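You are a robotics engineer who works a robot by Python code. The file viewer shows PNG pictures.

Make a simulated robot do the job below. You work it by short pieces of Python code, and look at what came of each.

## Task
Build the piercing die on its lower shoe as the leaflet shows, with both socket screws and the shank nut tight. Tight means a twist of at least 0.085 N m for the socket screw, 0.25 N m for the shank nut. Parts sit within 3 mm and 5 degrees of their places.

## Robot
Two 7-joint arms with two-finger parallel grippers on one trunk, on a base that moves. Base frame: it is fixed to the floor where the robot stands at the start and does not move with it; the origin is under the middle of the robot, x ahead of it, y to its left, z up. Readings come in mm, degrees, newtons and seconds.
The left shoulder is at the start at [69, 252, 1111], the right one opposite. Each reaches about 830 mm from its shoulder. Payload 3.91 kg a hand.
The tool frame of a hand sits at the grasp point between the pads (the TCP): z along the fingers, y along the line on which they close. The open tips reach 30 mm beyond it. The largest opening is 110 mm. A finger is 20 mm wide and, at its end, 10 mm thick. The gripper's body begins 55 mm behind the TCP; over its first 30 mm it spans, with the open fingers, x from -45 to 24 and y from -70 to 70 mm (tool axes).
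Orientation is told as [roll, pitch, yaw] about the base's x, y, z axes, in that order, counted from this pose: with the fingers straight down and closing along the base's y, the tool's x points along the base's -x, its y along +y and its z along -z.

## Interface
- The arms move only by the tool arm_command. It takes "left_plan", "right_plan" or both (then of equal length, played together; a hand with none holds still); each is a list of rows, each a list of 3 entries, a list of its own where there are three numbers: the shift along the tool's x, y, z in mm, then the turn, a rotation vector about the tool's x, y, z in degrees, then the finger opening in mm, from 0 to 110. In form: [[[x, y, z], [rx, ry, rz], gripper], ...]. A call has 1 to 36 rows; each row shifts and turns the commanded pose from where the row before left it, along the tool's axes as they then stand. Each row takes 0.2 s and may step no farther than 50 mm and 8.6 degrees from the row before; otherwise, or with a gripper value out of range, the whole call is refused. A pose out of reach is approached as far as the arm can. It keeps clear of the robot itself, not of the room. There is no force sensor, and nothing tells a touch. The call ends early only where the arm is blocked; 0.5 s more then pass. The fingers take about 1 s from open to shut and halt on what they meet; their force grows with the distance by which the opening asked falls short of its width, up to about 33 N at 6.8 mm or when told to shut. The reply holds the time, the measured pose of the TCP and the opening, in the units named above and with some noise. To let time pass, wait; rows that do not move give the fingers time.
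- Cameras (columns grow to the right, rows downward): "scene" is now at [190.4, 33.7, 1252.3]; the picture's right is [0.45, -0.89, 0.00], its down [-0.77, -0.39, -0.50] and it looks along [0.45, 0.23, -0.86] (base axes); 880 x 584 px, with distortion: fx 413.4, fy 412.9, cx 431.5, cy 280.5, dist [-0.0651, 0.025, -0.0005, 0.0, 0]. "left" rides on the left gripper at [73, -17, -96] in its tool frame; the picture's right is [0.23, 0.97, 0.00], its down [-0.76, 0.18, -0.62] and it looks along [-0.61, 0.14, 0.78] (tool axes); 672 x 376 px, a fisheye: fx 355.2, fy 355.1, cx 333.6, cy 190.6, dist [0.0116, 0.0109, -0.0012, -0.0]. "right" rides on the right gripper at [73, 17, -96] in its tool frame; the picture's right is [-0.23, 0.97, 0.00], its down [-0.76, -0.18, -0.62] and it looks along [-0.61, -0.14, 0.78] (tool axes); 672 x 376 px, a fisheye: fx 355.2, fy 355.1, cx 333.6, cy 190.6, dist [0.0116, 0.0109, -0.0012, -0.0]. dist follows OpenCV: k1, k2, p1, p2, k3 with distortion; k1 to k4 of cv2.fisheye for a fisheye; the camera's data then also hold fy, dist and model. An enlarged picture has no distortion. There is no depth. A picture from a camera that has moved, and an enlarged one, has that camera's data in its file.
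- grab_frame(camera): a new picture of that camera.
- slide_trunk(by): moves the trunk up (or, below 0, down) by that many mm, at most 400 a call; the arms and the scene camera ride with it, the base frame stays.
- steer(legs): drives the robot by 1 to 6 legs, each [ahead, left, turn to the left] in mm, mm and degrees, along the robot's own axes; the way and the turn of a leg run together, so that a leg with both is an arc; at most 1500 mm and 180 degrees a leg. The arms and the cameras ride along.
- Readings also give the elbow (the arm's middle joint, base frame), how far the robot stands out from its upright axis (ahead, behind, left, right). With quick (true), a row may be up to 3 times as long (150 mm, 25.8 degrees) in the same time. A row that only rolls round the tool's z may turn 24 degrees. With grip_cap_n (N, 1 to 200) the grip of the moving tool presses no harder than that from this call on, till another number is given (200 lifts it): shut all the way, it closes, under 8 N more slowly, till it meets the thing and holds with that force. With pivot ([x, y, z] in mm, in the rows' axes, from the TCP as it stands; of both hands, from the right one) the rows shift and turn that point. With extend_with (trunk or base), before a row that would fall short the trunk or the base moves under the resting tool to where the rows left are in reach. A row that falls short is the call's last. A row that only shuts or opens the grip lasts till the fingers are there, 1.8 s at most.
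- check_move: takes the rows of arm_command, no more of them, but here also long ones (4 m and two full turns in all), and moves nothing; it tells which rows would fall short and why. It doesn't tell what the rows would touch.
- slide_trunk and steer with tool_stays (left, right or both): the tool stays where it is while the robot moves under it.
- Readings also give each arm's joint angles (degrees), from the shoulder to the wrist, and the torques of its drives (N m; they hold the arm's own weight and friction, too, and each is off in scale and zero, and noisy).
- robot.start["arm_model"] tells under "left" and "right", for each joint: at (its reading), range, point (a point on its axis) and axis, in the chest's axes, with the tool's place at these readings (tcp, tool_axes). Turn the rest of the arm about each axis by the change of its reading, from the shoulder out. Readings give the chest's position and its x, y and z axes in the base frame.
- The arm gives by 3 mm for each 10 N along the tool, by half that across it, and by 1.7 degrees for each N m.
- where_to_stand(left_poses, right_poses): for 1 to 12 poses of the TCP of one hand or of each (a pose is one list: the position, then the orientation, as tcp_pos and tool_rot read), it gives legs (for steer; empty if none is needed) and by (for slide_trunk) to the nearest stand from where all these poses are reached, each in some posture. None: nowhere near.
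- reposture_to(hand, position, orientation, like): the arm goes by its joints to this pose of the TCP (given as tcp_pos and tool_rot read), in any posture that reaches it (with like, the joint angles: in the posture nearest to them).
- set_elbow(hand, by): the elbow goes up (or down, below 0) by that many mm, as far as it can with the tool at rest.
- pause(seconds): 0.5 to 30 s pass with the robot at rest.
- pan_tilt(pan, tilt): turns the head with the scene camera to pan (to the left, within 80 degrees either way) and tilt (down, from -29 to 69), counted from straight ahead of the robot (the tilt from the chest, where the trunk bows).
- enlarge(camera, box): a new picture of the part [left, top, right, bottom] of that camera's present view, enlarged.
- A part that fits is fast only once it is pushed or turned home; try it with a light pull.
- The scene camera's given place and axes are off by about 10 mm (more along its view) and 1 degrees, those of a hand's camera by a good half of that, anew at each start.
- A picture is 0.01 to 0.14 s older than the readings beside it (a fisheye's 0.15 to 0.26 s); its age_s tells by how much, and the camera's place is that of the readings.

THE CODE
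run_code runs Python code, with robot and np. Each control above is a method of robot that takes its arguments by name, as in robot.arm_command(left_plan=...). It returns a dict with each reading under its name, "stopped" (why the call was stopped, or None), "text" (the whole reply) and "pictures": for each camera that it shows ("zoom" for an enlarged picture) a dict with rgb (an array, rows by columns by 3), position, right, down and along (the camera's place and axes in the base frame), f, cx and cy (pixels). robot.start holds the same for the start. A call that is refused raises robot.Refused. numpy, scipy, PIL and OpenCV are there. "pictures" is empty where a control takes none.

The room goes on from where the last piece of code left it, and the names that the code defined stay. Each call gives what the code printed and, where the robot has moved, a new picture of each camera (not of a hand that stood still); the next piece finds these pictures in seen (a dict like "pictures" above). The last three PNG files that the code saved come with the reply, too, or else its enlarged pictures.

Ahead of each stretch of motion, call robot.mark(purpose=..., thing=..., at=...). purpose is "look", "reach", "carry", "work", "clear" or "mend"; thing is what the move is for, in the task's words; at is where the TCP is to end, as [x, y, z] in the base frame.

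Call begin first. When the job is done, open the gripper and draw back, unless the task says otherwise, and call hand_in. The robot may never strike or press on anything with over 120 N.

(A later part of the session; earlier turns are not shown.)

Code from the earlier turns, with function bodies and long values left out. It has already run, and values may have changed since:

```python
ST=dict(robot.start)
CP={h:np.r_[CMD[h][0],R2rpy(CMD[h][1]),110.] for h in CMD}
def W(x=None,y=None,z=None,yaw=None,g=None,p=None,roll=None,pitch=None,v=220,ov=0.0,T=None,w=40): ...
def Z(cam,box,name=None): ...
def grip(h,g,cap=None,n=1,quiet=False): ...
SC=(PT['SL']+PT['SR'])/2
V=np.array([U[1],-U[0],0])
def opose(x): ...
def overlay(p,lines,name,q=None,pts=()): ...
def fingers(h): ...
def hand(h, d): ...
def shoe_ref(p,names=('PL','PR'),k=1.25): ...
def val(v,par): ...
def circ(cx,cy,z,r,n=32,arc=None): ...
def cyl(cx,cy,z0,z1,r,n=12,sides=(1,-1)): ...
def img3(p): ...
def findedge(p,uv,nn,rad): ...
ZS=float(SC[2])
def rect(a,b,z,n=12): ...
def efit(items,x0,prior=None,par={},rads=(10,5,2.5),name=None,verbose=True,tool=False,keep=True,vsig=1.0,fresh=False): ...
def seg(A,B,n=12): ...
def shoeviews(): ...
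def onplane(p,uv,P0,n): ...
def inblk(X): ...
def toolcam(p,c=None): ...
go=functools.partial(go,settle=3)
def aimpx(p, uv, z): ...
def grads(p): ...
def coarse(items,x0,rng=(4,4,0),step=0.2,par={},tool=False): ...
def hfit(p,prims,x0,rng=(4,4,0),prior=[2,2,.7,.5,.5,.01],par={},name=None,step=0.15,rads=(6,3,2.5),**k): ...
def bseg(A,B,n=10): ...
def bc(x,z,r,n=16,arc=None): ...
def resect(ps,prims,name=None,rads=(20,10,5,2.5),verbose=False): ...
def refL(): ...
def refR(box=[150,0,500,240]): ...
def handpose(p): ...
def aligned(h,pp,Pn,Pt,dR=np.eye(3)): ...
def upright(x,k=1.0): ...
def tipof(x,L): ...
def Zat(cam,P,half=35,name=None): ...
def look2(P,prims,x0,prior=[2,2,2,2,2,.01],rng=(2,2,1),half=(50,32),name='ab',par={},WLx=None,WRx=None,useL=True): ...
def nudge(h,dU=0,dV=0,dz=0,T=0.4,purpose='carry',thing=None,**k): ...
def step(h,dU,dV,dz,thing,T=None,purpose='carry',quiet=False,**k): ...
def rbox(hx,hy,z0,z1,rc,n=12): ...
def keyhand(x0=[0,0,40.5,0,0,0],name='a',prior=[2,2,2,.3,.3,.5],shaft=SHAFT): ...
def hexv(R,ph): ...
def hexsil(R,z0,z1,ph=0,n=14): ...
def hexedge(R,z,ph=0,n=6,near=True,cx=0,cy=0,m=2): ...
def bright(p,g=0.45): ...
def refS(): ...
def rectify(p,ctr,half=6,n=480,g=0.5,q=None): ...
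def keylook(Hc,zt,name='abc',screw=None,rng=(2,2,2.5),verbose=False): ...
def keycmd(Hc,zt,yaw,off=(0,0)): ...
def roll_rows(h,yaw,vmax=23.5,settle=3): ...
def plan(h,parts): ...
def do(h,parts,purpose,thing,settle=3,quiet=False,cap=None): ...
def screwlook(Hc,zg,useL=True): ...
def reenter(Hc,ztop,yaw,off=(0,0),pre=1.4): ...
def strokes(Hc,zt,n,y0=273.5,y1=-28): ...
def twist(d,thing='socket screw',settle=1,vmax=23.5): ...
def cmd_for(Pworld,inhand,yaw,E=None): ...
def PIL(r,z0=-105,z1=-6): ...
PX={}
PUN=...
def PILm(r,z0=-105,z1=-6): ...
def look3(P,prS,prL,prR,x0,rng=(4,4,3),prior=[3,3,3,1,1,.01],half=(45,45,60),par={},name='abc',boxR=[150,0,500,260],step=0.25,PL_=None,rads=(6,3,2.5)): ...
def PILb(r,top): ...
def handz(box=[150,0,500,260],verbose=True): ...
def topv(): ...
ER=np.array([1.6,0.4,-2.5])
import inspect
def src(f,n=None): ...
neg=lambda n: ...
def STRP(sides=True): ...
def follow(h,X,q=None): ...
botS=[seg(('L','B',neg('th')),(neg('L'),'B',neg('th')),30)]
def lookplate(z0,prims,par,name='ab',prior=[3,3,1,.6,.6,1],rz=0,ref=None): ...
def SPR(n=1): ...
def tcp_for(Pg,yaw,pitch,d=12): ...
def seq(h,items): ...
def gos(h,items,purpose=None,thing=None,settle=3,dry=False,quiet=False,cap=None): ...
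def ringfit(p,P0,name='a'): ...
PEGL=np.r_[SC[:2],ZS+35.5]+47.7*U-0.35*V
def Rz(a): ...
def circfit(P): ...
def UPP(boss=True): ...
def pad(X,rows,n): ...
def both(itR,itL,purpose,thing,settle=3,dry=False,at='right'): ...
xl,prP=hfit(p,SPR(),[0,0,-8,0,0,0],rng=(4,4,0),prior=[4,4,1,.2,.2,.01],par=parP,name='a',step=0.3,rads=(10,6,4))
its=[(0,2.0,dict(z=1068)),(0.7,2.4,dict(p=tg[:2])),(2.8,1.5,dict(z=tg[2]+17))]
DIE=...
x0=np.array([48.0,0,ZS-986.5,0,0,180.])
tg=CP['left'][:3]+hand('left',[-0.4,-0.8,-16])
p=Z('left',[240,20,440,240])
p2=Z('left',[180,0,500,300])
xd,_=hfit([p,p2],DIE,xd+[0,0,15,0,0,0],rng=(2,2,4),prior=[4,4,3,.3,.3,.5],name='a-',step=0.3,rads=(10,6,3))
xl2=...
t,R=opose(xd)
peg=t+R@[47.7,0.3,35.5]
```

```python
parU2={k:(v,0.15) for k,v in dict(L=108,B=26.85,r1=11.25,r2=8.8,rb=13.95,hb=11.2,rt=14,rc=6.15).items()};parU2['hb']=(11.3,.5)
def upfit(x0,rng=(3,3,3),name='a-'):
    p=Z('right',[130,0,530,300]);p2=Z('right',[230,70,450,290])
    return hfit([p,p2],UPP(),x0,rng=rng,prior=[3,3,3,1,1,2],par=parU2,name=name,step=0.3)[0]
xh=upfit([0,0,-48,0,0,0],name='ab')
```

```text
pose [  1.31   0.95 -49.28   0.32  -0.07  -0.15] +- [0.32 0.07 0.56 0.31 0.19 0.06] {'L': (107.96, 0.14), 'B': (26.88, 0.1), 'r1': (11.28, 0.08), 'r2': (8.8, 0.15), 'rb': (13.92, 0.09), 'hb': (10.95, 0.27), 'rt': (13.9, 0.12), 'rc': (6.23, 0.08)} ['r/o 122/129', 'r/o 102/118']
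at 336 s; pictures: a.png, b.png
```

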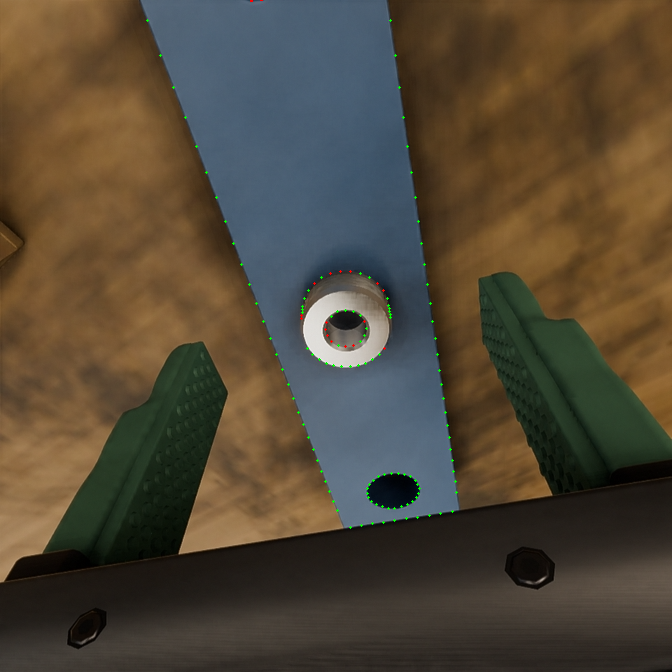

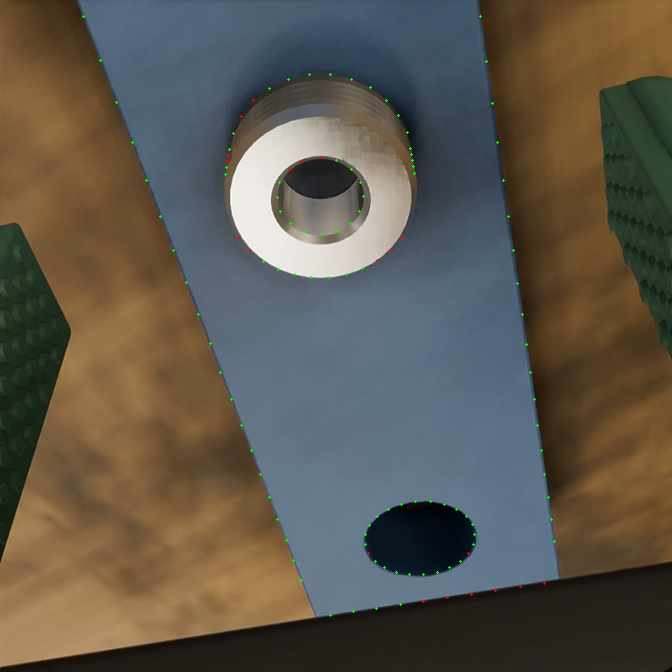

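```python
gos('left',[(0,0.4,dict(g=42)),(0.6,1.2,dict(z=1048))],'clear','left spring',settle=0,quiet=True)
tg=CP['right'][:3]+hand('right',[0.1,0.9,-37.8])
itR=[(1.6,0.6,dict(p=tg[:2],yaw=-12.7)),(1.7,1.5,dict(z=tg[2],g=64))]
itL=[(0,3.2,dict(p=[363,637],yaw=0,g=66)),(1.8,1.8,dict(z=946))]
both(itR,itL,'reach','upper shoe')
xh=upfit([1.2,0,-11.5,0,0,0])
Zat('scene',PEGL+[0,0,20],40,'b.png')
```

```text
right [669.5, 122.8, 878.8] [-0.1, 0.1, -12.6] w 65.0 q [134.1, 32.5, -124.1, 77.2, 109.5, -68.8, 73.6] tau [19.77, -1.16, 7.46, -1.88, 0.05, -0.08, 0.1] stopped None t 342.9
  meas-cmd [ 0.41 -0.06 -3.4  -0.08  0.12  0.1 ]
left [363.8, 636.8, 947.7] [0.0, 0.1, 0.1] w 65.9 q [124.5, 56.0, -93.3, 95.9, 93.2, -91.1, 16.1] tau [17.99, -1.17, 8.07, -1.33, 0.03, -0.06, 0.03] stopped None t 342.9
  meas-cmd [ 0.8 -0.2  1.7 -0.   0.1  0.1]
pose [  1.59  -0.66 -11.43   0.2    0.12   0.22] +- [0.33 0.08 0.46 0.26 0.2  0.09] {'L': (107.99, 0.15), 'B': (26.92, 0.12), 'r1': (11.25, 0.15), 'r2': (8.8, 0.15), 'rb': (13.9, 0.09), 'hb': (11.2, 0.2), 'rt': (13.97, 0.11), 'rc': (6.23, 0.06)} ['r/o 85/98', 'r/o 68/73']
at 343 s; pictures: scene, right, left, a.png, b.png
```

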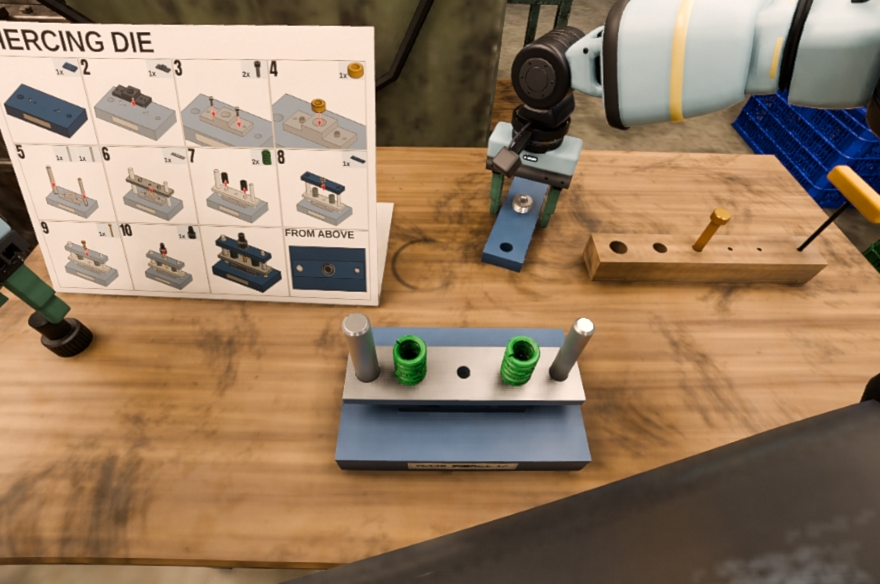

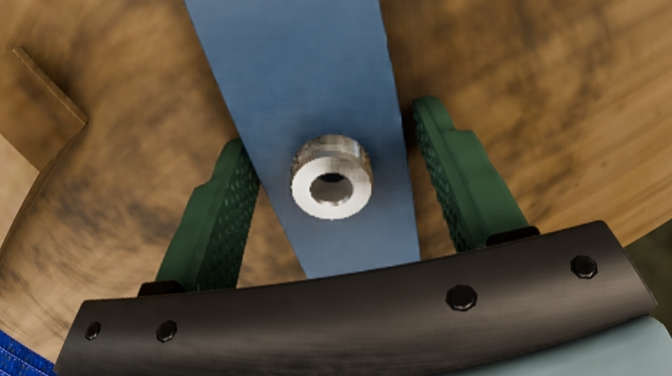

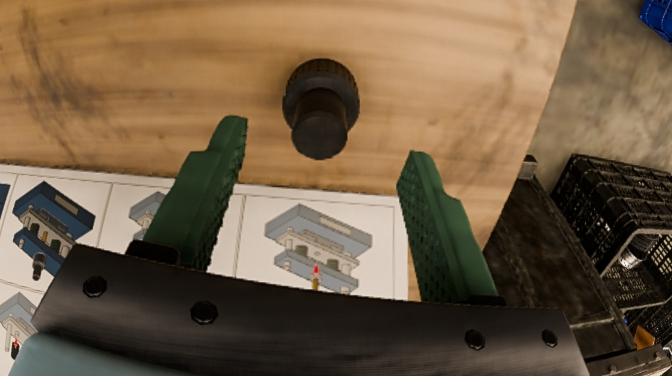

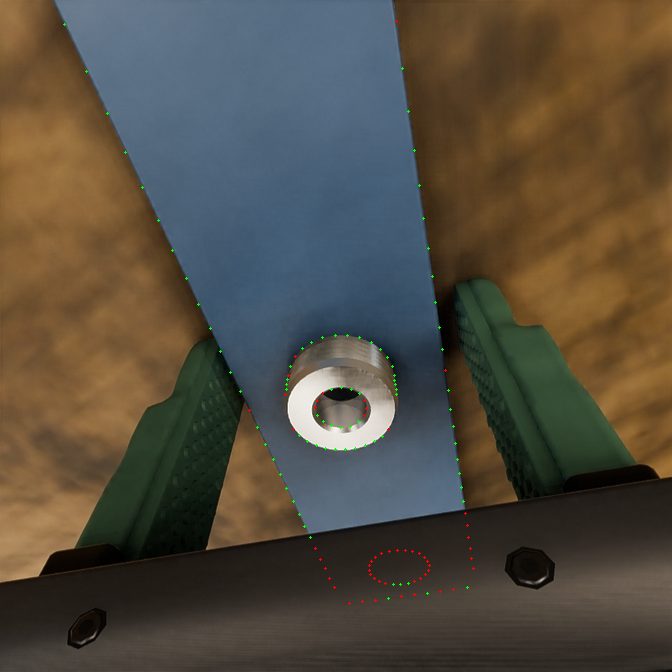

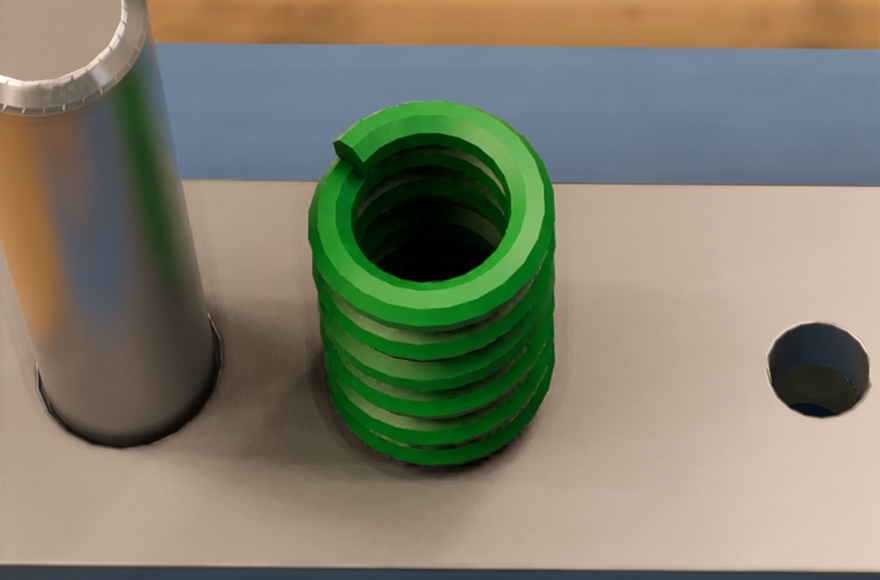

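```python
grip('right',0,n=3)
xh=upfit(xh,rng=(2,2,1),name=None)
go('right',[W(z=CP['right'][2]+18,T=1.1)],'carry','upper shoe')
xh2=upfit(xh,rng=(2,2,2))
q=Zat('scene',[670,122,880],70,'b.png')
```

```text
right [669.5, 122.5, 878.8] [-0.1, 0.1, -12.6] w 53.9 q [134.1, 32.5, -124.1, 77.2, 109.4, -68.8, 73.6] tau [19.66, -1.69, 7.42, -1.86, 0.06, -0.05, 0.06] stopped None t 343.9
  meas-cmd [ 0.41 -0.36 -3.4  -0.08  0.12  0.1 ]
pose [  1.52  -0.02 -11.29   0.26  -0.1    0.28] +- [0.32 0.08 0.47 0.27 0.19 0.07] {'L': (108.0, 0.15), 'B': (26.88, 0.12), 'r1': (11.25, 0.15), 'r2': (8.8, 0.15), 'rb': (13.91, 0.09), 'hb': (11.13, 0.2), 'rt': (13.95, 0.11), 'rc': (6.21, 0.06)} ['r/o 79/96', 'r/o 63/73']
right [669.1, 122.5, 898.7] [-0.2, 0.2, -12.6] w 53.9 q [135.8, 33.2, -123.1, 78.2, 109.7, -70.9, 74.0] tau [28.77, -1.26, 12.24, -3.63, 0.04, -0.06, 0.08] stopped None t 346.4
  meas-cmd [ 0.01 -0.36 -1.5  -0.15  0.24  0.1 ]
pose [  1.52  -0.   -11.29   0.35  -0.09   0.23] +- [0.32 0.08 0.46 0.29 0.18 0.07] {'L': (108.0, 0.15), 'B': (26.88, 0.12), 'r1': (11.25, 0.15), 'r2': (8.8, 0.15), 'rb': (13.92, 0.09), 'hb': (11.13, 0.2), 'rt': (13.95, 0.11), 'rc': (6.2, 0.06)} ['r/o 76/94', 'r/o 61/71']
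at 346 s; pictures: scene, right, a.png, b.png
```

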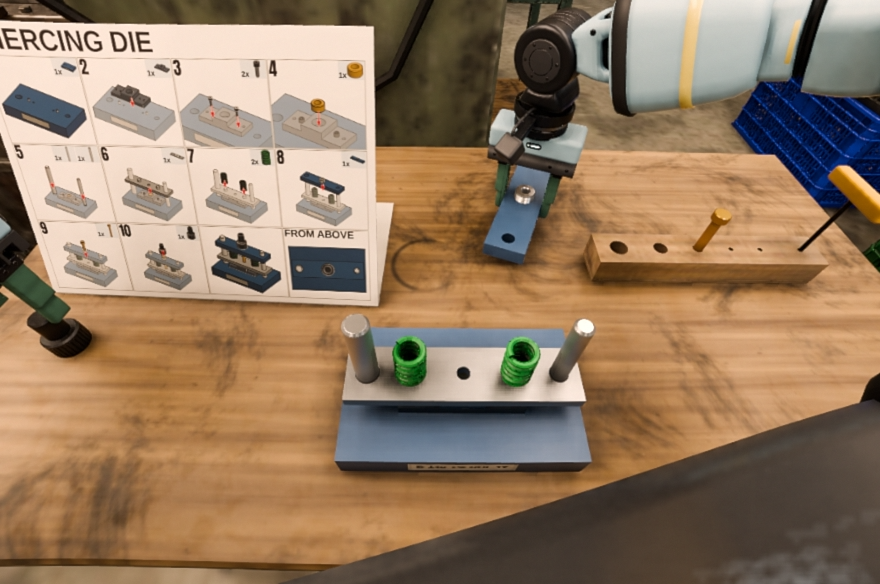

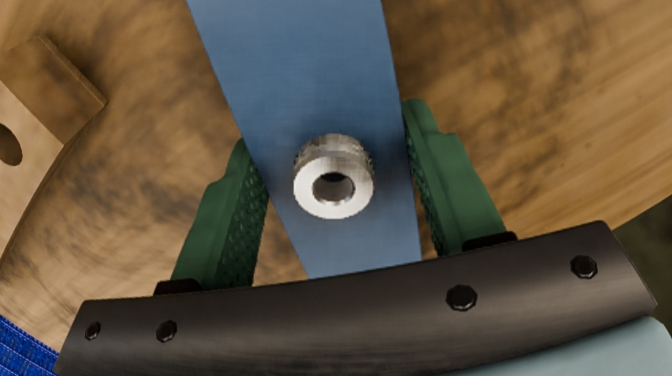

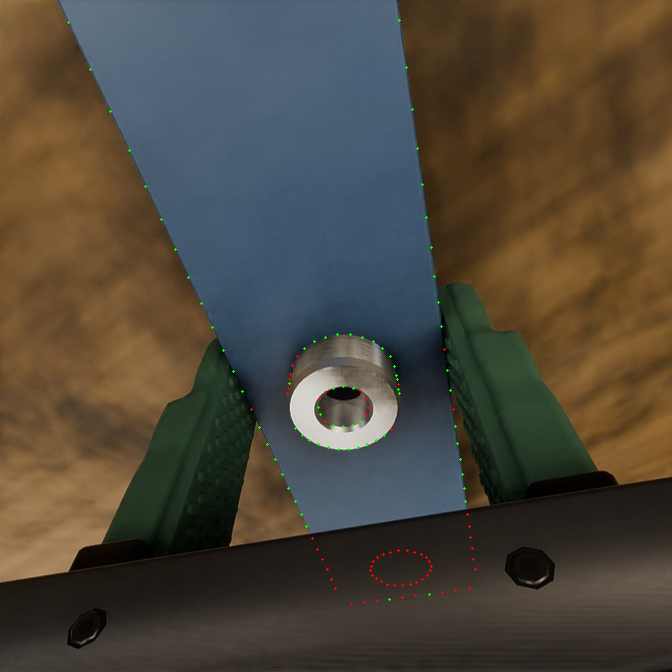

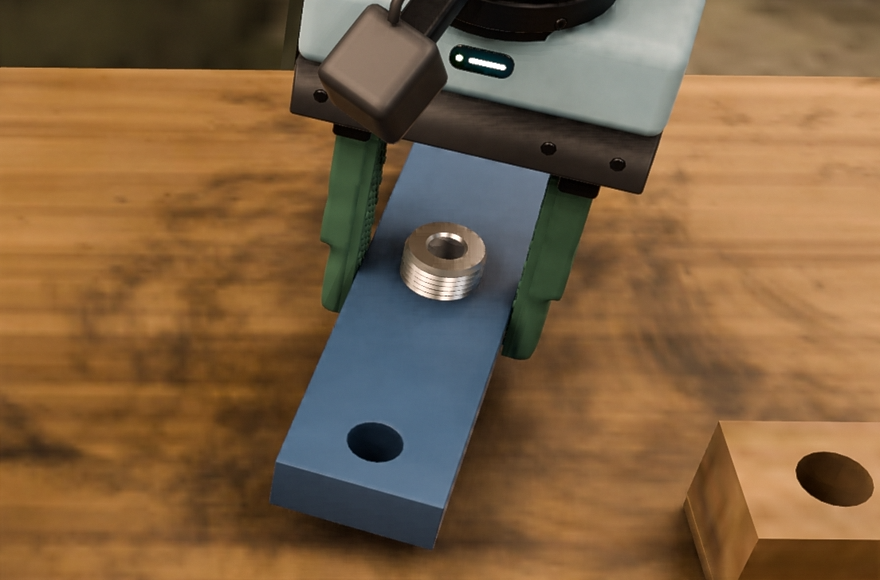

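```python
yaw=98.45
tg=np.r_[SC[:2],0]-0.3*V-Rz(yaw)@np.array([1.5,0,0])-[1.0,0.6,0];print(tg)
its=[(0,2.6,dict(z=1055)),(1.0,4.4,dict(p=tg[:2],yaw=yaw)),(5.0,0.6,dict(z=1048))]
X=gos('right',its,dry=True,settle=0);print(X[::2,[0,1,2,5]].round())
gos('right',its,'carry','upper shoe')
xh2=upfit(xh2,rng=(2,2,2),name=None)
parU3={k:(v,0.08) for k,v in dict(L=108,B=26.92,r1=11.28,r2=8.8,rb=13.92,hb=11.15,rt=13.95,rc=6.2,th=20).items()}
x=lookplate(ST['right_tcp_pos'][2]+0.8+xh2[2],UPP(False)+botS,parU3)
```

```text
[368.57 176.36   0.  ]
28 rows: every row is in reach
[[ 669.  123.  902.  -13.]
 [ 669.  123.  920.  -13.]
 [ 669.  123.  950.  -13.]
 [ 663.  124.  987.  -10.]
 [ 645.  127. 1022.   -4.]
 [ 617.  132. 1046.    6.]
 [ 581.  138. 1055.   20.]
 [ 540.  146. 1055.   35.]
 [ 497.  153. 1055.   51.]
 [ 456.  161. 1055.   66.]
 [ 420.  167. 1055.   79.]
 [ 392.  172. 1055.   90.]
 [ 375.  175. 1055.   96.]
 [ 369.  176. 1050.   98.]]
right [369.5, 177.3, 1047.0] [0.0, 0.2, 98.2] w 53.9 q [149.7, 30.0, -97.6, 124.8, 116.8, -82.3, 16.8] tau [18.44, 1.71, 11.83, -4.85, 0.1, -0.09, 0.14] stopped None t 352.7
  meas-cmd [ 0.93  0.94 -1.   -0.2  -0.03 -0.25]
pose [  1.57  -0.09 -11.46  -0.02   0.44  -0.01] +- [0.33 0.08 0.46 0.23 0.19 0.07] {'L': (108.0, 0.15), 'B': (26.84, 0.12), 'r1': (11.25, 0.15), 'r2': (8.8, 0.15), 'rb': (13.97, 0.08), 'hb': (11.13, 0.18), 'rt': (14.0, 0.11), 'rc': (6.23, 0.05)} ['r/o 87/99', 'r/o 68/75']
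pose [ 368.99  177.55 1036.15    0.01    0.04   98.47] +- [0.23 0.24 0.33 0.2  0.17 0.12] {'L': (107.98, 0.06), 'B': (26.88, 0.06), 'r1': (11.31, 0.06), 'r2': (8.84, 0.05), 'rb': (13.92, 0.08), 'hb': (11.15, 0.08), 'rt': (13.95, 0.08), 'rc': (6.2, 0.08), 'th': (19.99, 0.08)} ['s/o 56/69', 's/o 52/64', 's/w 98/148']
  in shoe frame [ -0.83  -0.79 150.05] dyaw -0.38  views [('s', array([-0.07,  0.02,  0.01, -0.01, -0.01, -0.  ]))]
  holes [ 87.17  -0.22 149.99] [-88.83  -1.37 150.12]
at 353 s; pictures: scene, right, a.png, b.png
```

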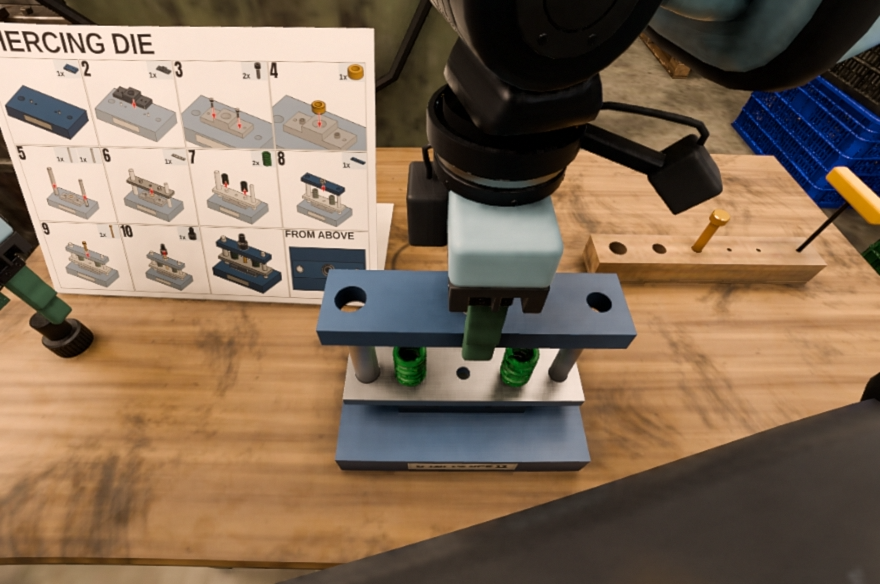

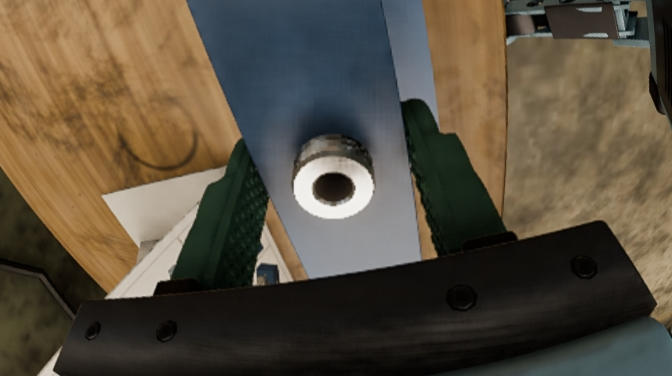

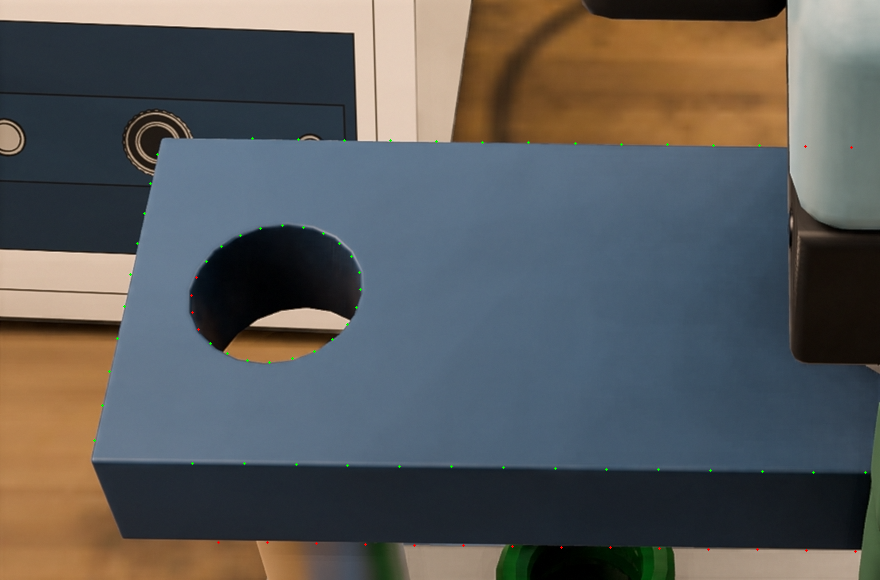

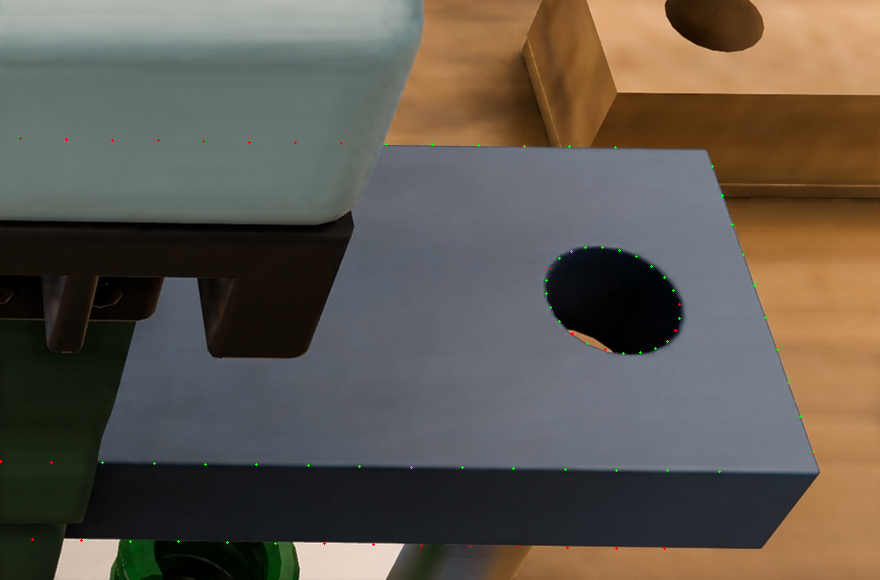

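```python
step('right',0.8,0.6,-20,'upper shoe',T=1.3,yaw=98.85)
xh2=upfit(xh2,rng=(2,2,2),name=None)
x=lookplate(ST['right_tcp_pos'][2]+0.8+xh2[2],UPP(False)+botS,parU3)
```

```text
right [369.0, 177.1, 1026.3] [0.1, 0.2, 98.6] w 53.9 q [148.1, 29.6, -99.4, 125.9, 114.2, -80.3, 17.3] tau [18.71, 0.94, 12.17, -4.65, 0.13, -0.16, 0.09] stopped None t 354.8
  meas-cmd [-0.04 -0.14 -1.7  -0.21  0.07 -0.25]
pose [  1.48  -0.06 -11.28  -0.01   0.3    0.01] +- [0.32 0.08 0.45 0.24 0.18 0.07] {'L': (108.01, 0.15), 'B': (26.8, 0.12), 'r1': (11.25, 0.15), 'r2': (8.8, 0.15), 'rb': (13.97, 0.08), 'hb': (11.08, 0.18), 'rt': (13.97, 0.11), 'rc': (6.21, 0.05)} ['r/o 86/99', 'r/o 66/75']
pose [ 369.47  178.68 1015.57   -0.      0.11   98.91] +- [0.22 0.22 0.33 0.21 0.19 0.13] {'L': (107.99, 0.06), 'B': (26.86, 0.06), 'r1': (11.31, 0.06), 'r2': (8.84, 0.06), 'rb': (13.92, 0.08), 'hb': (11.15, 0.08), 'rt': (13.95, 0.08), 'rc': (6.2, 0.08), 'th': (19.98, 0.08)} ['s/o 60/74', 's/o 54/66', 's/w 110/153']
  in shoe frame [  0.21  -0.14 129.48] dyaw 0.07  views [('s', array([-0.02,  0.  , -0.05, -0.  , -0.01,  0.  ]))]
  holes [ 88.21  -0.24 129.31] [-87.79  -0.04 129.65]
at 355 s; pictures: scene, right, a.png, b.png
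```

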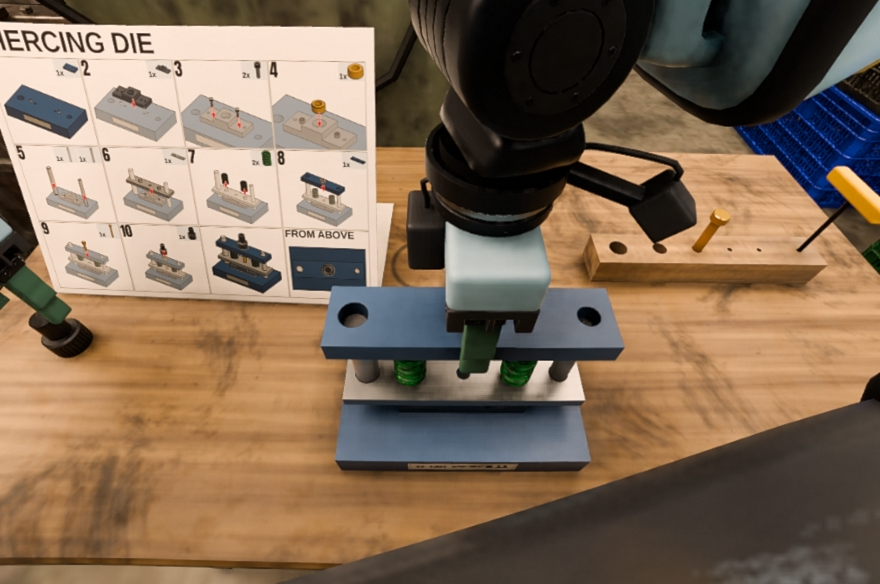

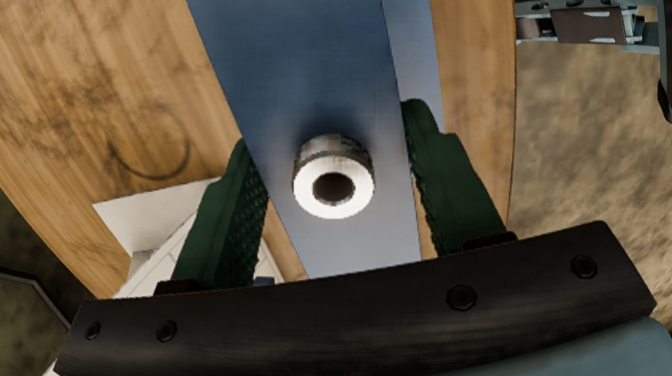

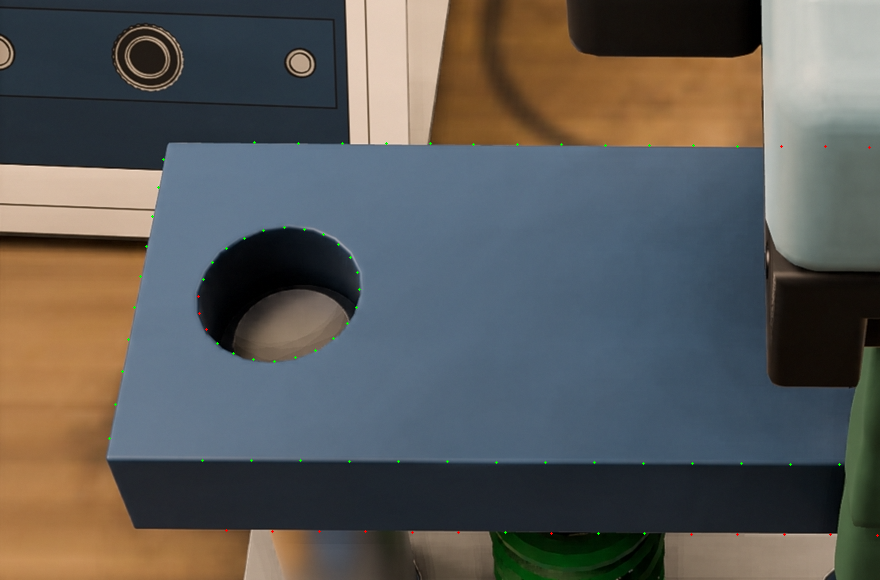

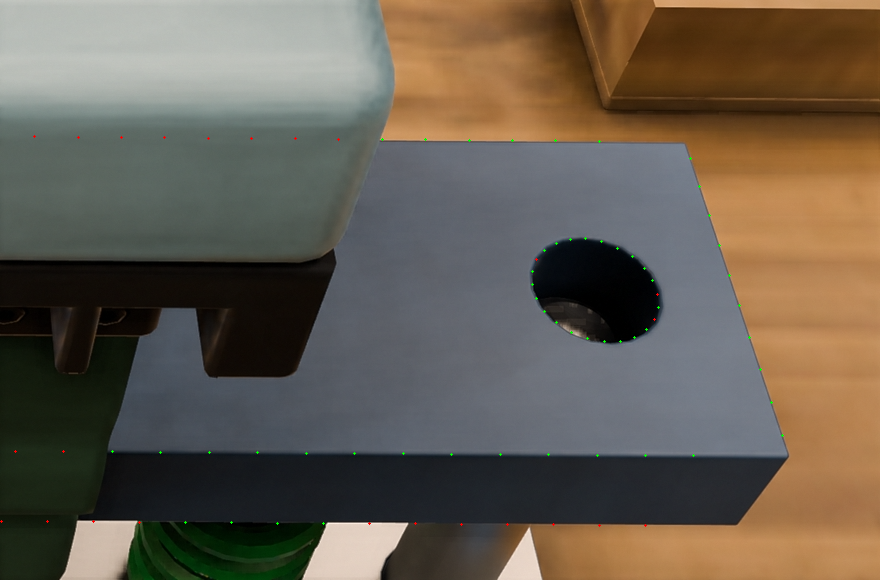

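```python
step('right',0,0,-34.5,'upper shoe',T=1.7)
xh2=upfit(xh2,rng=(2,2,2),name=None)
x=lookplate(ST['right_tcp_pos'][2]+0.8+xh2[2],UPP(False)+botS,parU3,rz=2)
```

```text
right [368.7, 177.2, 997.1] [-0.1, 0.2, 98.7] w 53.9 q [145.2, 29.1, -102.0, 127.5, 109.4, -77.6, 19.0] tau [13.47, -0.63, 7.02, -1.36, 0.4, 0.31, 0.09] stopped None t 357.3
  meas-cmd [-0.34 -0.04  3.6  -0.18 -0.13 -0.15]
pose [  1.61  -0.12 -11.6   -0.1    0.54  -0.06] +- [0.33 0.08 0.47 0.24 0.21 0.08] {'L': (108.0, 0.15), 'B': (26.85, 0.12), 'r1': (11.25, 0.15), 'r2': (8.8, 0.15), 'rb': (13.98, 0.08), 'hb': (11.15, 0.18), 'rt': (14.0, 0.11), 'rc': (6.23, 0.05)} ['r/o 87/102', 'r/o 67/76']
pose [369.37 179.14 986.31  -0.32   0.13  98.84] +- [0.21 0.23 0.38 0.2  0.23 0.13] {'L': (108.03, 0.07), 'B': (26.86, 0.05), 'r1': (11.3, 0.07), 'r2': (8.82, 0.07), 'rb': (13.92, 0.08), 'hb': (11.15, 0.08), 'rt': (13.95, 0.08), 'rc': (6.2, 0.08), 'th': (19.98, 0.08)} ['s/o 57/64', 's/o 51/62', 's/w 78/129']
  in shoe frame [  0.68  -0.17 100.22] dyaw -0.00  views [('s', array([-0.04, -0.01,  0.03, -0.01, -0.01, -0.01]))]
  holes [ 88.68  -0.16 100.02] [-87.32  -0.17 100.41]
at 357 s; pictures: scene, right, a.png, b.png
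```

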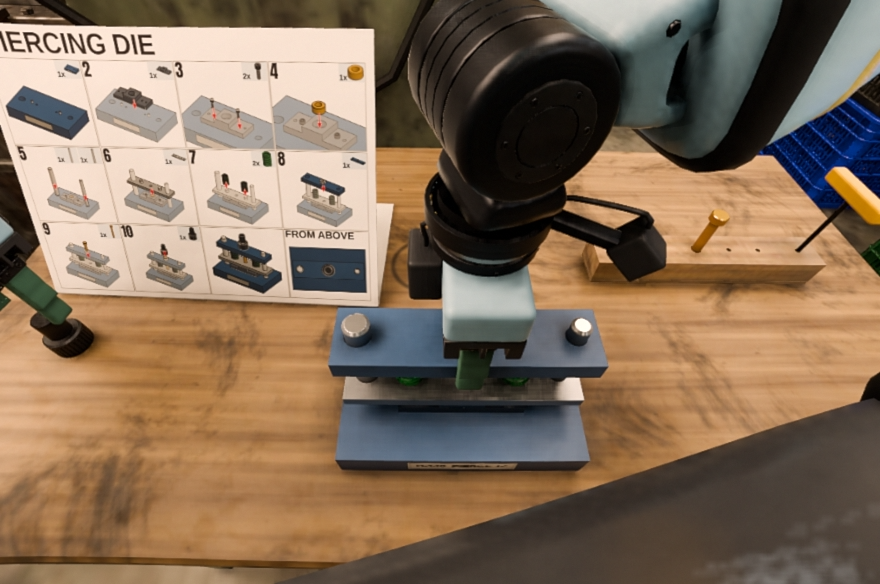

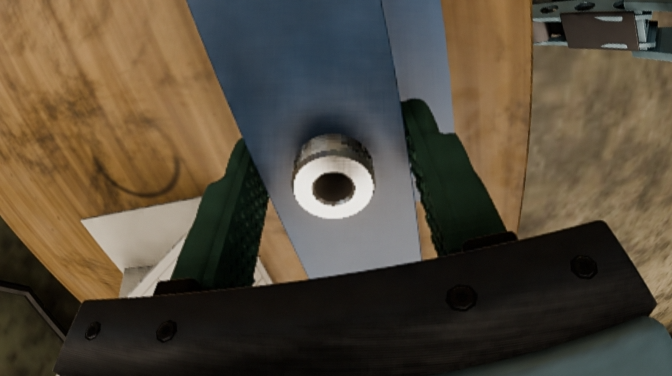

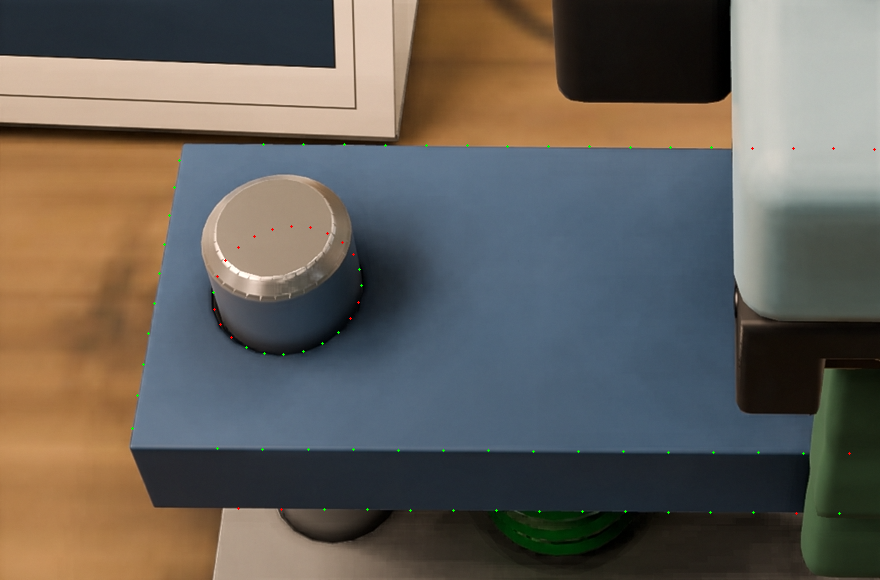

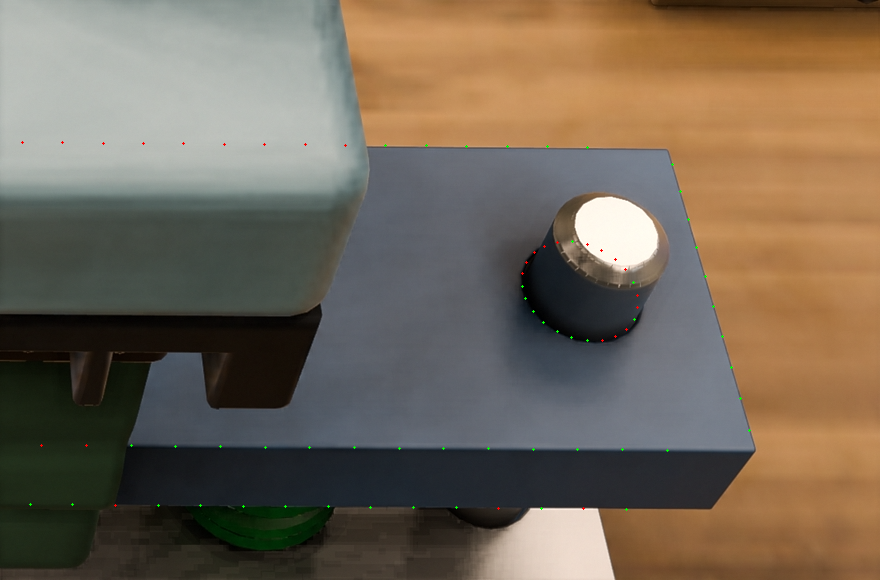

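```python
print(PX['P']);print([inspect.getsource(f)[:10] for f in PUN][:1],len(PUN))
gos('right',[(0,0.4,dict(z=CP['right'][2]+4)),(0.2,0.5,dict(g=70)),(0.8,1.0,dict(z=1048))],'clear','upper shoe',settle=0,quiet=True)
tg=np.array(PX['P'][:3])-ER
gos('right',[(0,2.4,dict(p=tg[:2],g=42)),(1.3,1.4,dict(z=tg[2]+42))],'reach','punch')
p=Z('right',[260,20,400,180],'a.png')
x=lookplate(ZS+100.2,UPP()+botS,parU3,rz=2,name='bc')
```

```text
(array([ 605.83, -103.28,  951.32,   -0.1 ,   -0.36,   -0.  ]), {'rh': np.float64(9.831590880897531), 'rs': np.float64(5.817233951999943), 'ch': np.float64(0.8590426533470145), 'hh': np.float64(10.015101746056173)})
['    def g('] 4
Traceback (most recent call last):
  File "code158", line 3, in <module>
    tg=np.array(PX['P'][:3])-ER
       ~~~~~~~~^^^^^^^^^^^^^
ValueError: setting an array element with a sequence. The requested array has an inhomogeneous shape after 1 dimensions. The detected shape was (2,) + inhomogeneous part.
at 361 s; pictures: scene, right
```

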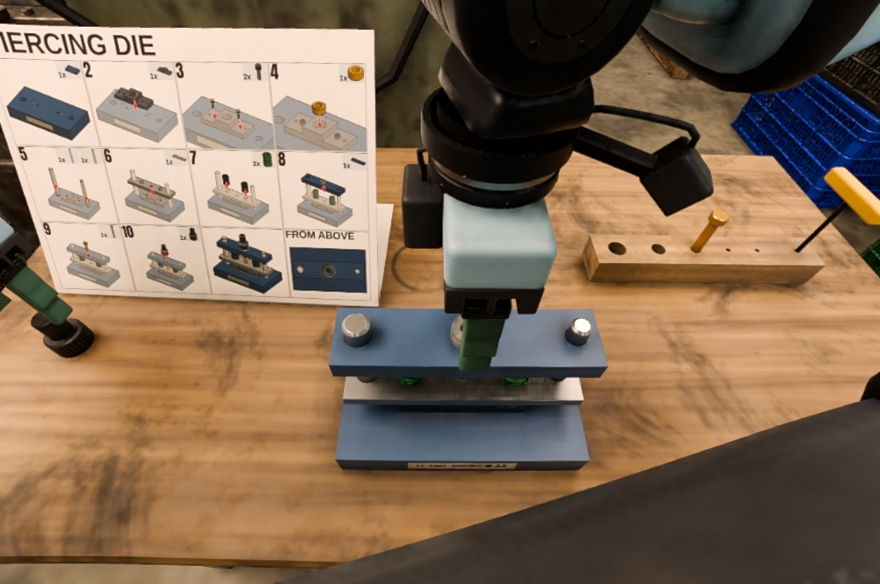

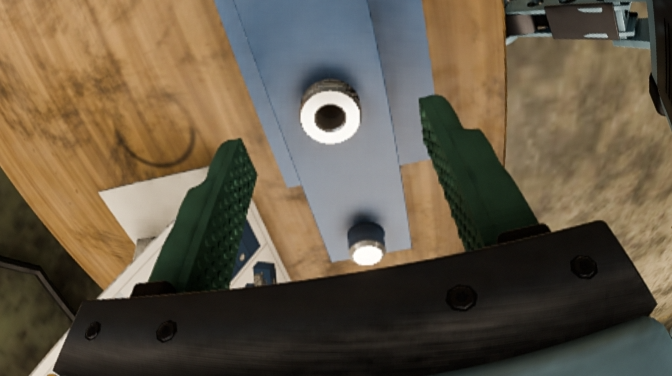

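```python
tg=PX['P'][0][:3]-ER
gos('right',[(0,2.4,dict(p=tg[:2],g=42)),(1.3,1.4,dict(z=tg[2]+42))],'reach','punch')
p=Z('right',[260,20,400,180])
parN={k:(float(v),0.1) for k,v in PX['P'][1].items()}
xh,_=hfit(p,PUN,[0,0,-42,0,0,0],rng=(4,4,0),prior=[3,3,1,.7,.7,.01],par=parN,name='a')
x=lookplate(ZS+100.2,UPP()+botS,parU3,rz=2,name='bc')
```

```text
right [605.3, -104.5, 993.1] [-0.1, 0.2, 99.0] w 42.7 q [142.2, 75.3, -105.6, 106.0, 97.4, -95.3, -44.9] tau [11.69, -5.2, 8.74, -0.32, 0.09, -0.07, 0.09] stopped None t 364.0
  meas-cmd [ 1.07 -0.82 -2.72 -0.18 -0.13  0.15]
pose [  0.49  -0.02 -41.56   0.16   0.13   0.  ] +- [0.4  0.1  0.77 0.15 0.5  0.01] {'rh': (9.86, 0.06), 'rs': (5.85, 0.05), 'ch': (0.89, 0.06), 'hh': (10.02, 0.09)} ['r/o 63/64']
pose [369.38 179.11 986.2   -0.3    0.08  98.85] +- [0.21 0.18 0.36 0.2  0.12 0.09] {'L': (108.02, 0.07), 'B': (26.87, 0.05), 'r1': (11.29, 0.07), 'r2': (8.81, 0.06), 'rb': (13.91, 0.06), 'hb': (11.16, 0.08), 'rt': (13.94, 0.08), 'rc': (6.2, 0.06), 'th': (19.97, 0.08)} ['s/o 81/92', 's/o 85/100', 's/w 78/126']
  in shoe frame [  0.65  -0.17 100.11] dyaw 0.01  views [('s', array([-0.06,  0.04,  0.14, -0.01, -0.01, -0.02]))]
  holes [88.65 -0.18 99.99] [-87.35  -0.16 100.23]
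at 364 s; pictures: scene, right, a.png, b.png, c.png
```

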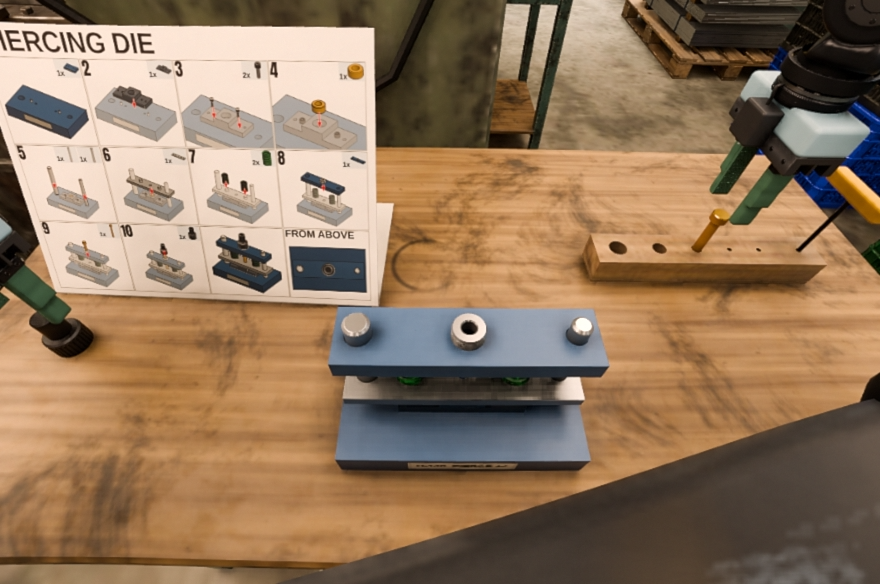

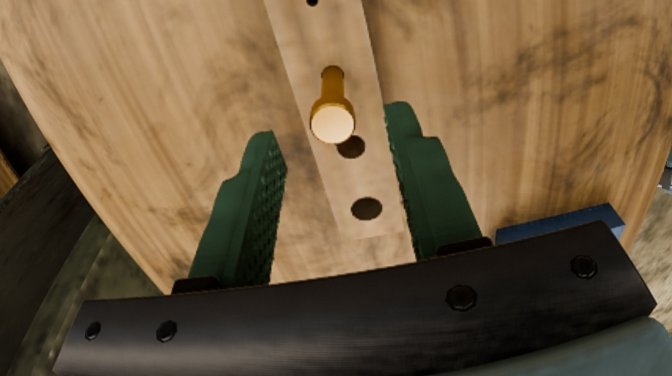

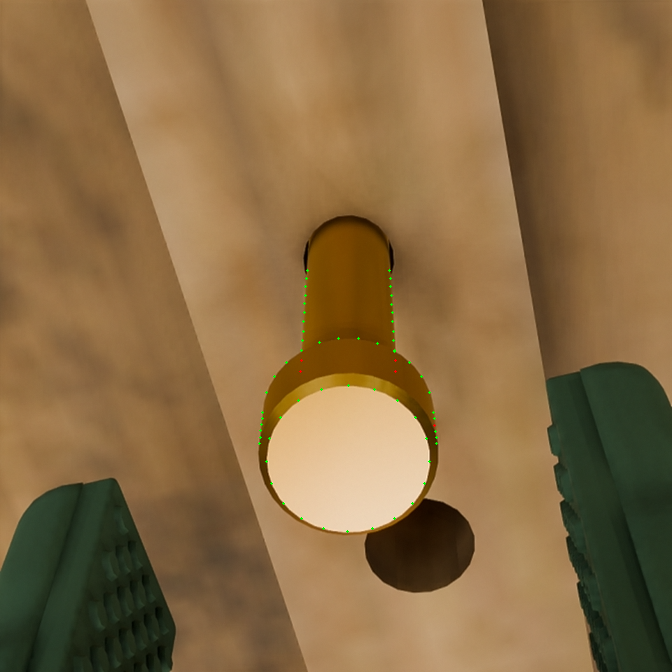

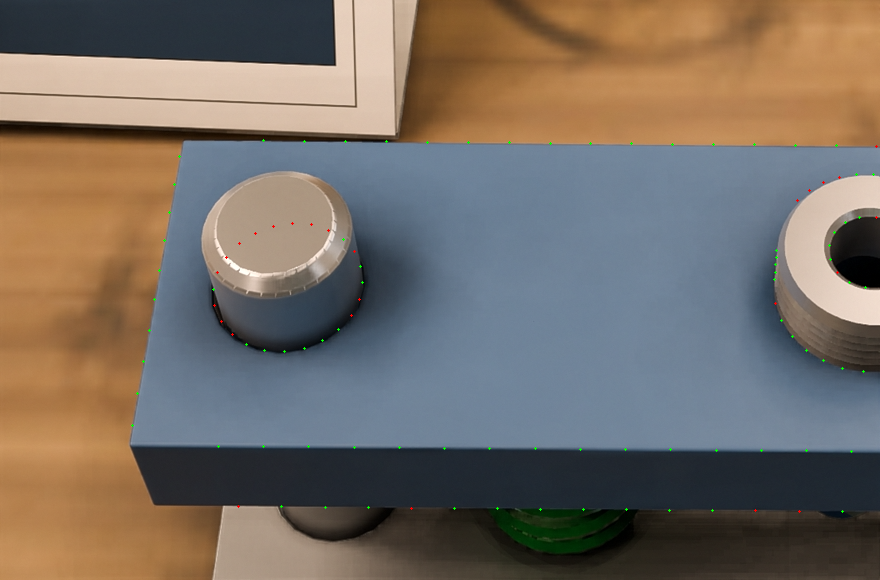

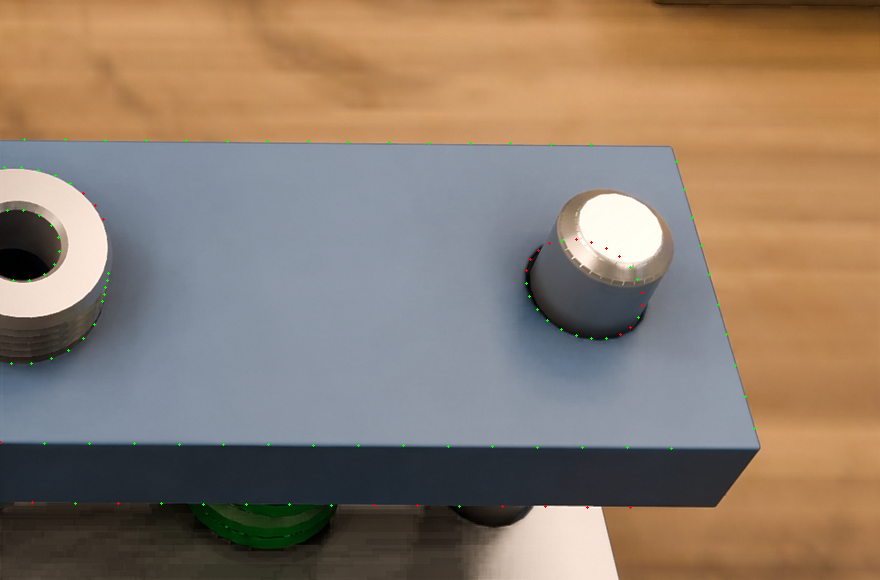

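```python
BOSS=x.copy()
tg=CP['right'][:3]+hand('right',[0.4,0,-21])
go('right',[W(p=tg,g=31,T=0.9)],'reach','punch',settle=2)
grip('right',0,n=2)
p=Z('right',[260,30,410,220])
xh,_=hfit(p,PUN,[0,0,-20.6,0,0,0],rng=(3,3,0),prior=[3,3,1,.7,.7,.01],par=parN,name='a')
Zat('scene',[606,-103,945],30,'b.png')
```

```text
right [603.1, -104.9, 970.9] [-0.1, 0.2, 99.0] w 31.6 q [142.7, 75.6, -109.4, 106.9, 96.5, -92.0, -44.7] tau [11.46, -4.91, 8.62, -0.41, 0.06, -0.07, 0.09] stopped None t 365.5
  meas-cmd [-1.07 -1.61 -3.92 -0.18 -0.13  0.15]
right [603.1, -104.9, 970.9] [0.0, 0.2, 99.0] w 18.9 q [142.7, 75.6, -109.4, 106.9, 96.5, -92.0, -44.7] tau [11.53, -5.26, 8.65, -0.17, 0.03, -0.05, 0.09] stopped None t 366.3
  meas-cmd [-1.07 -1.61 -3.92 -0.2  -0.03  0.15]
pose [ -0.52   0.23 -20.72  -0.7    0.16  -0.  ] +- [0.43 0.12 0.72 0.16 0.52 0.01] {'rh': (9.81, 0.07), 'rs': (5.82, 0.06), 'ch': (0.89, 0.07), 'hh': (10.01, 0.1)} ['r/o 51/59']
at 366 s; pictures: scene, right, a.png, b.png
```

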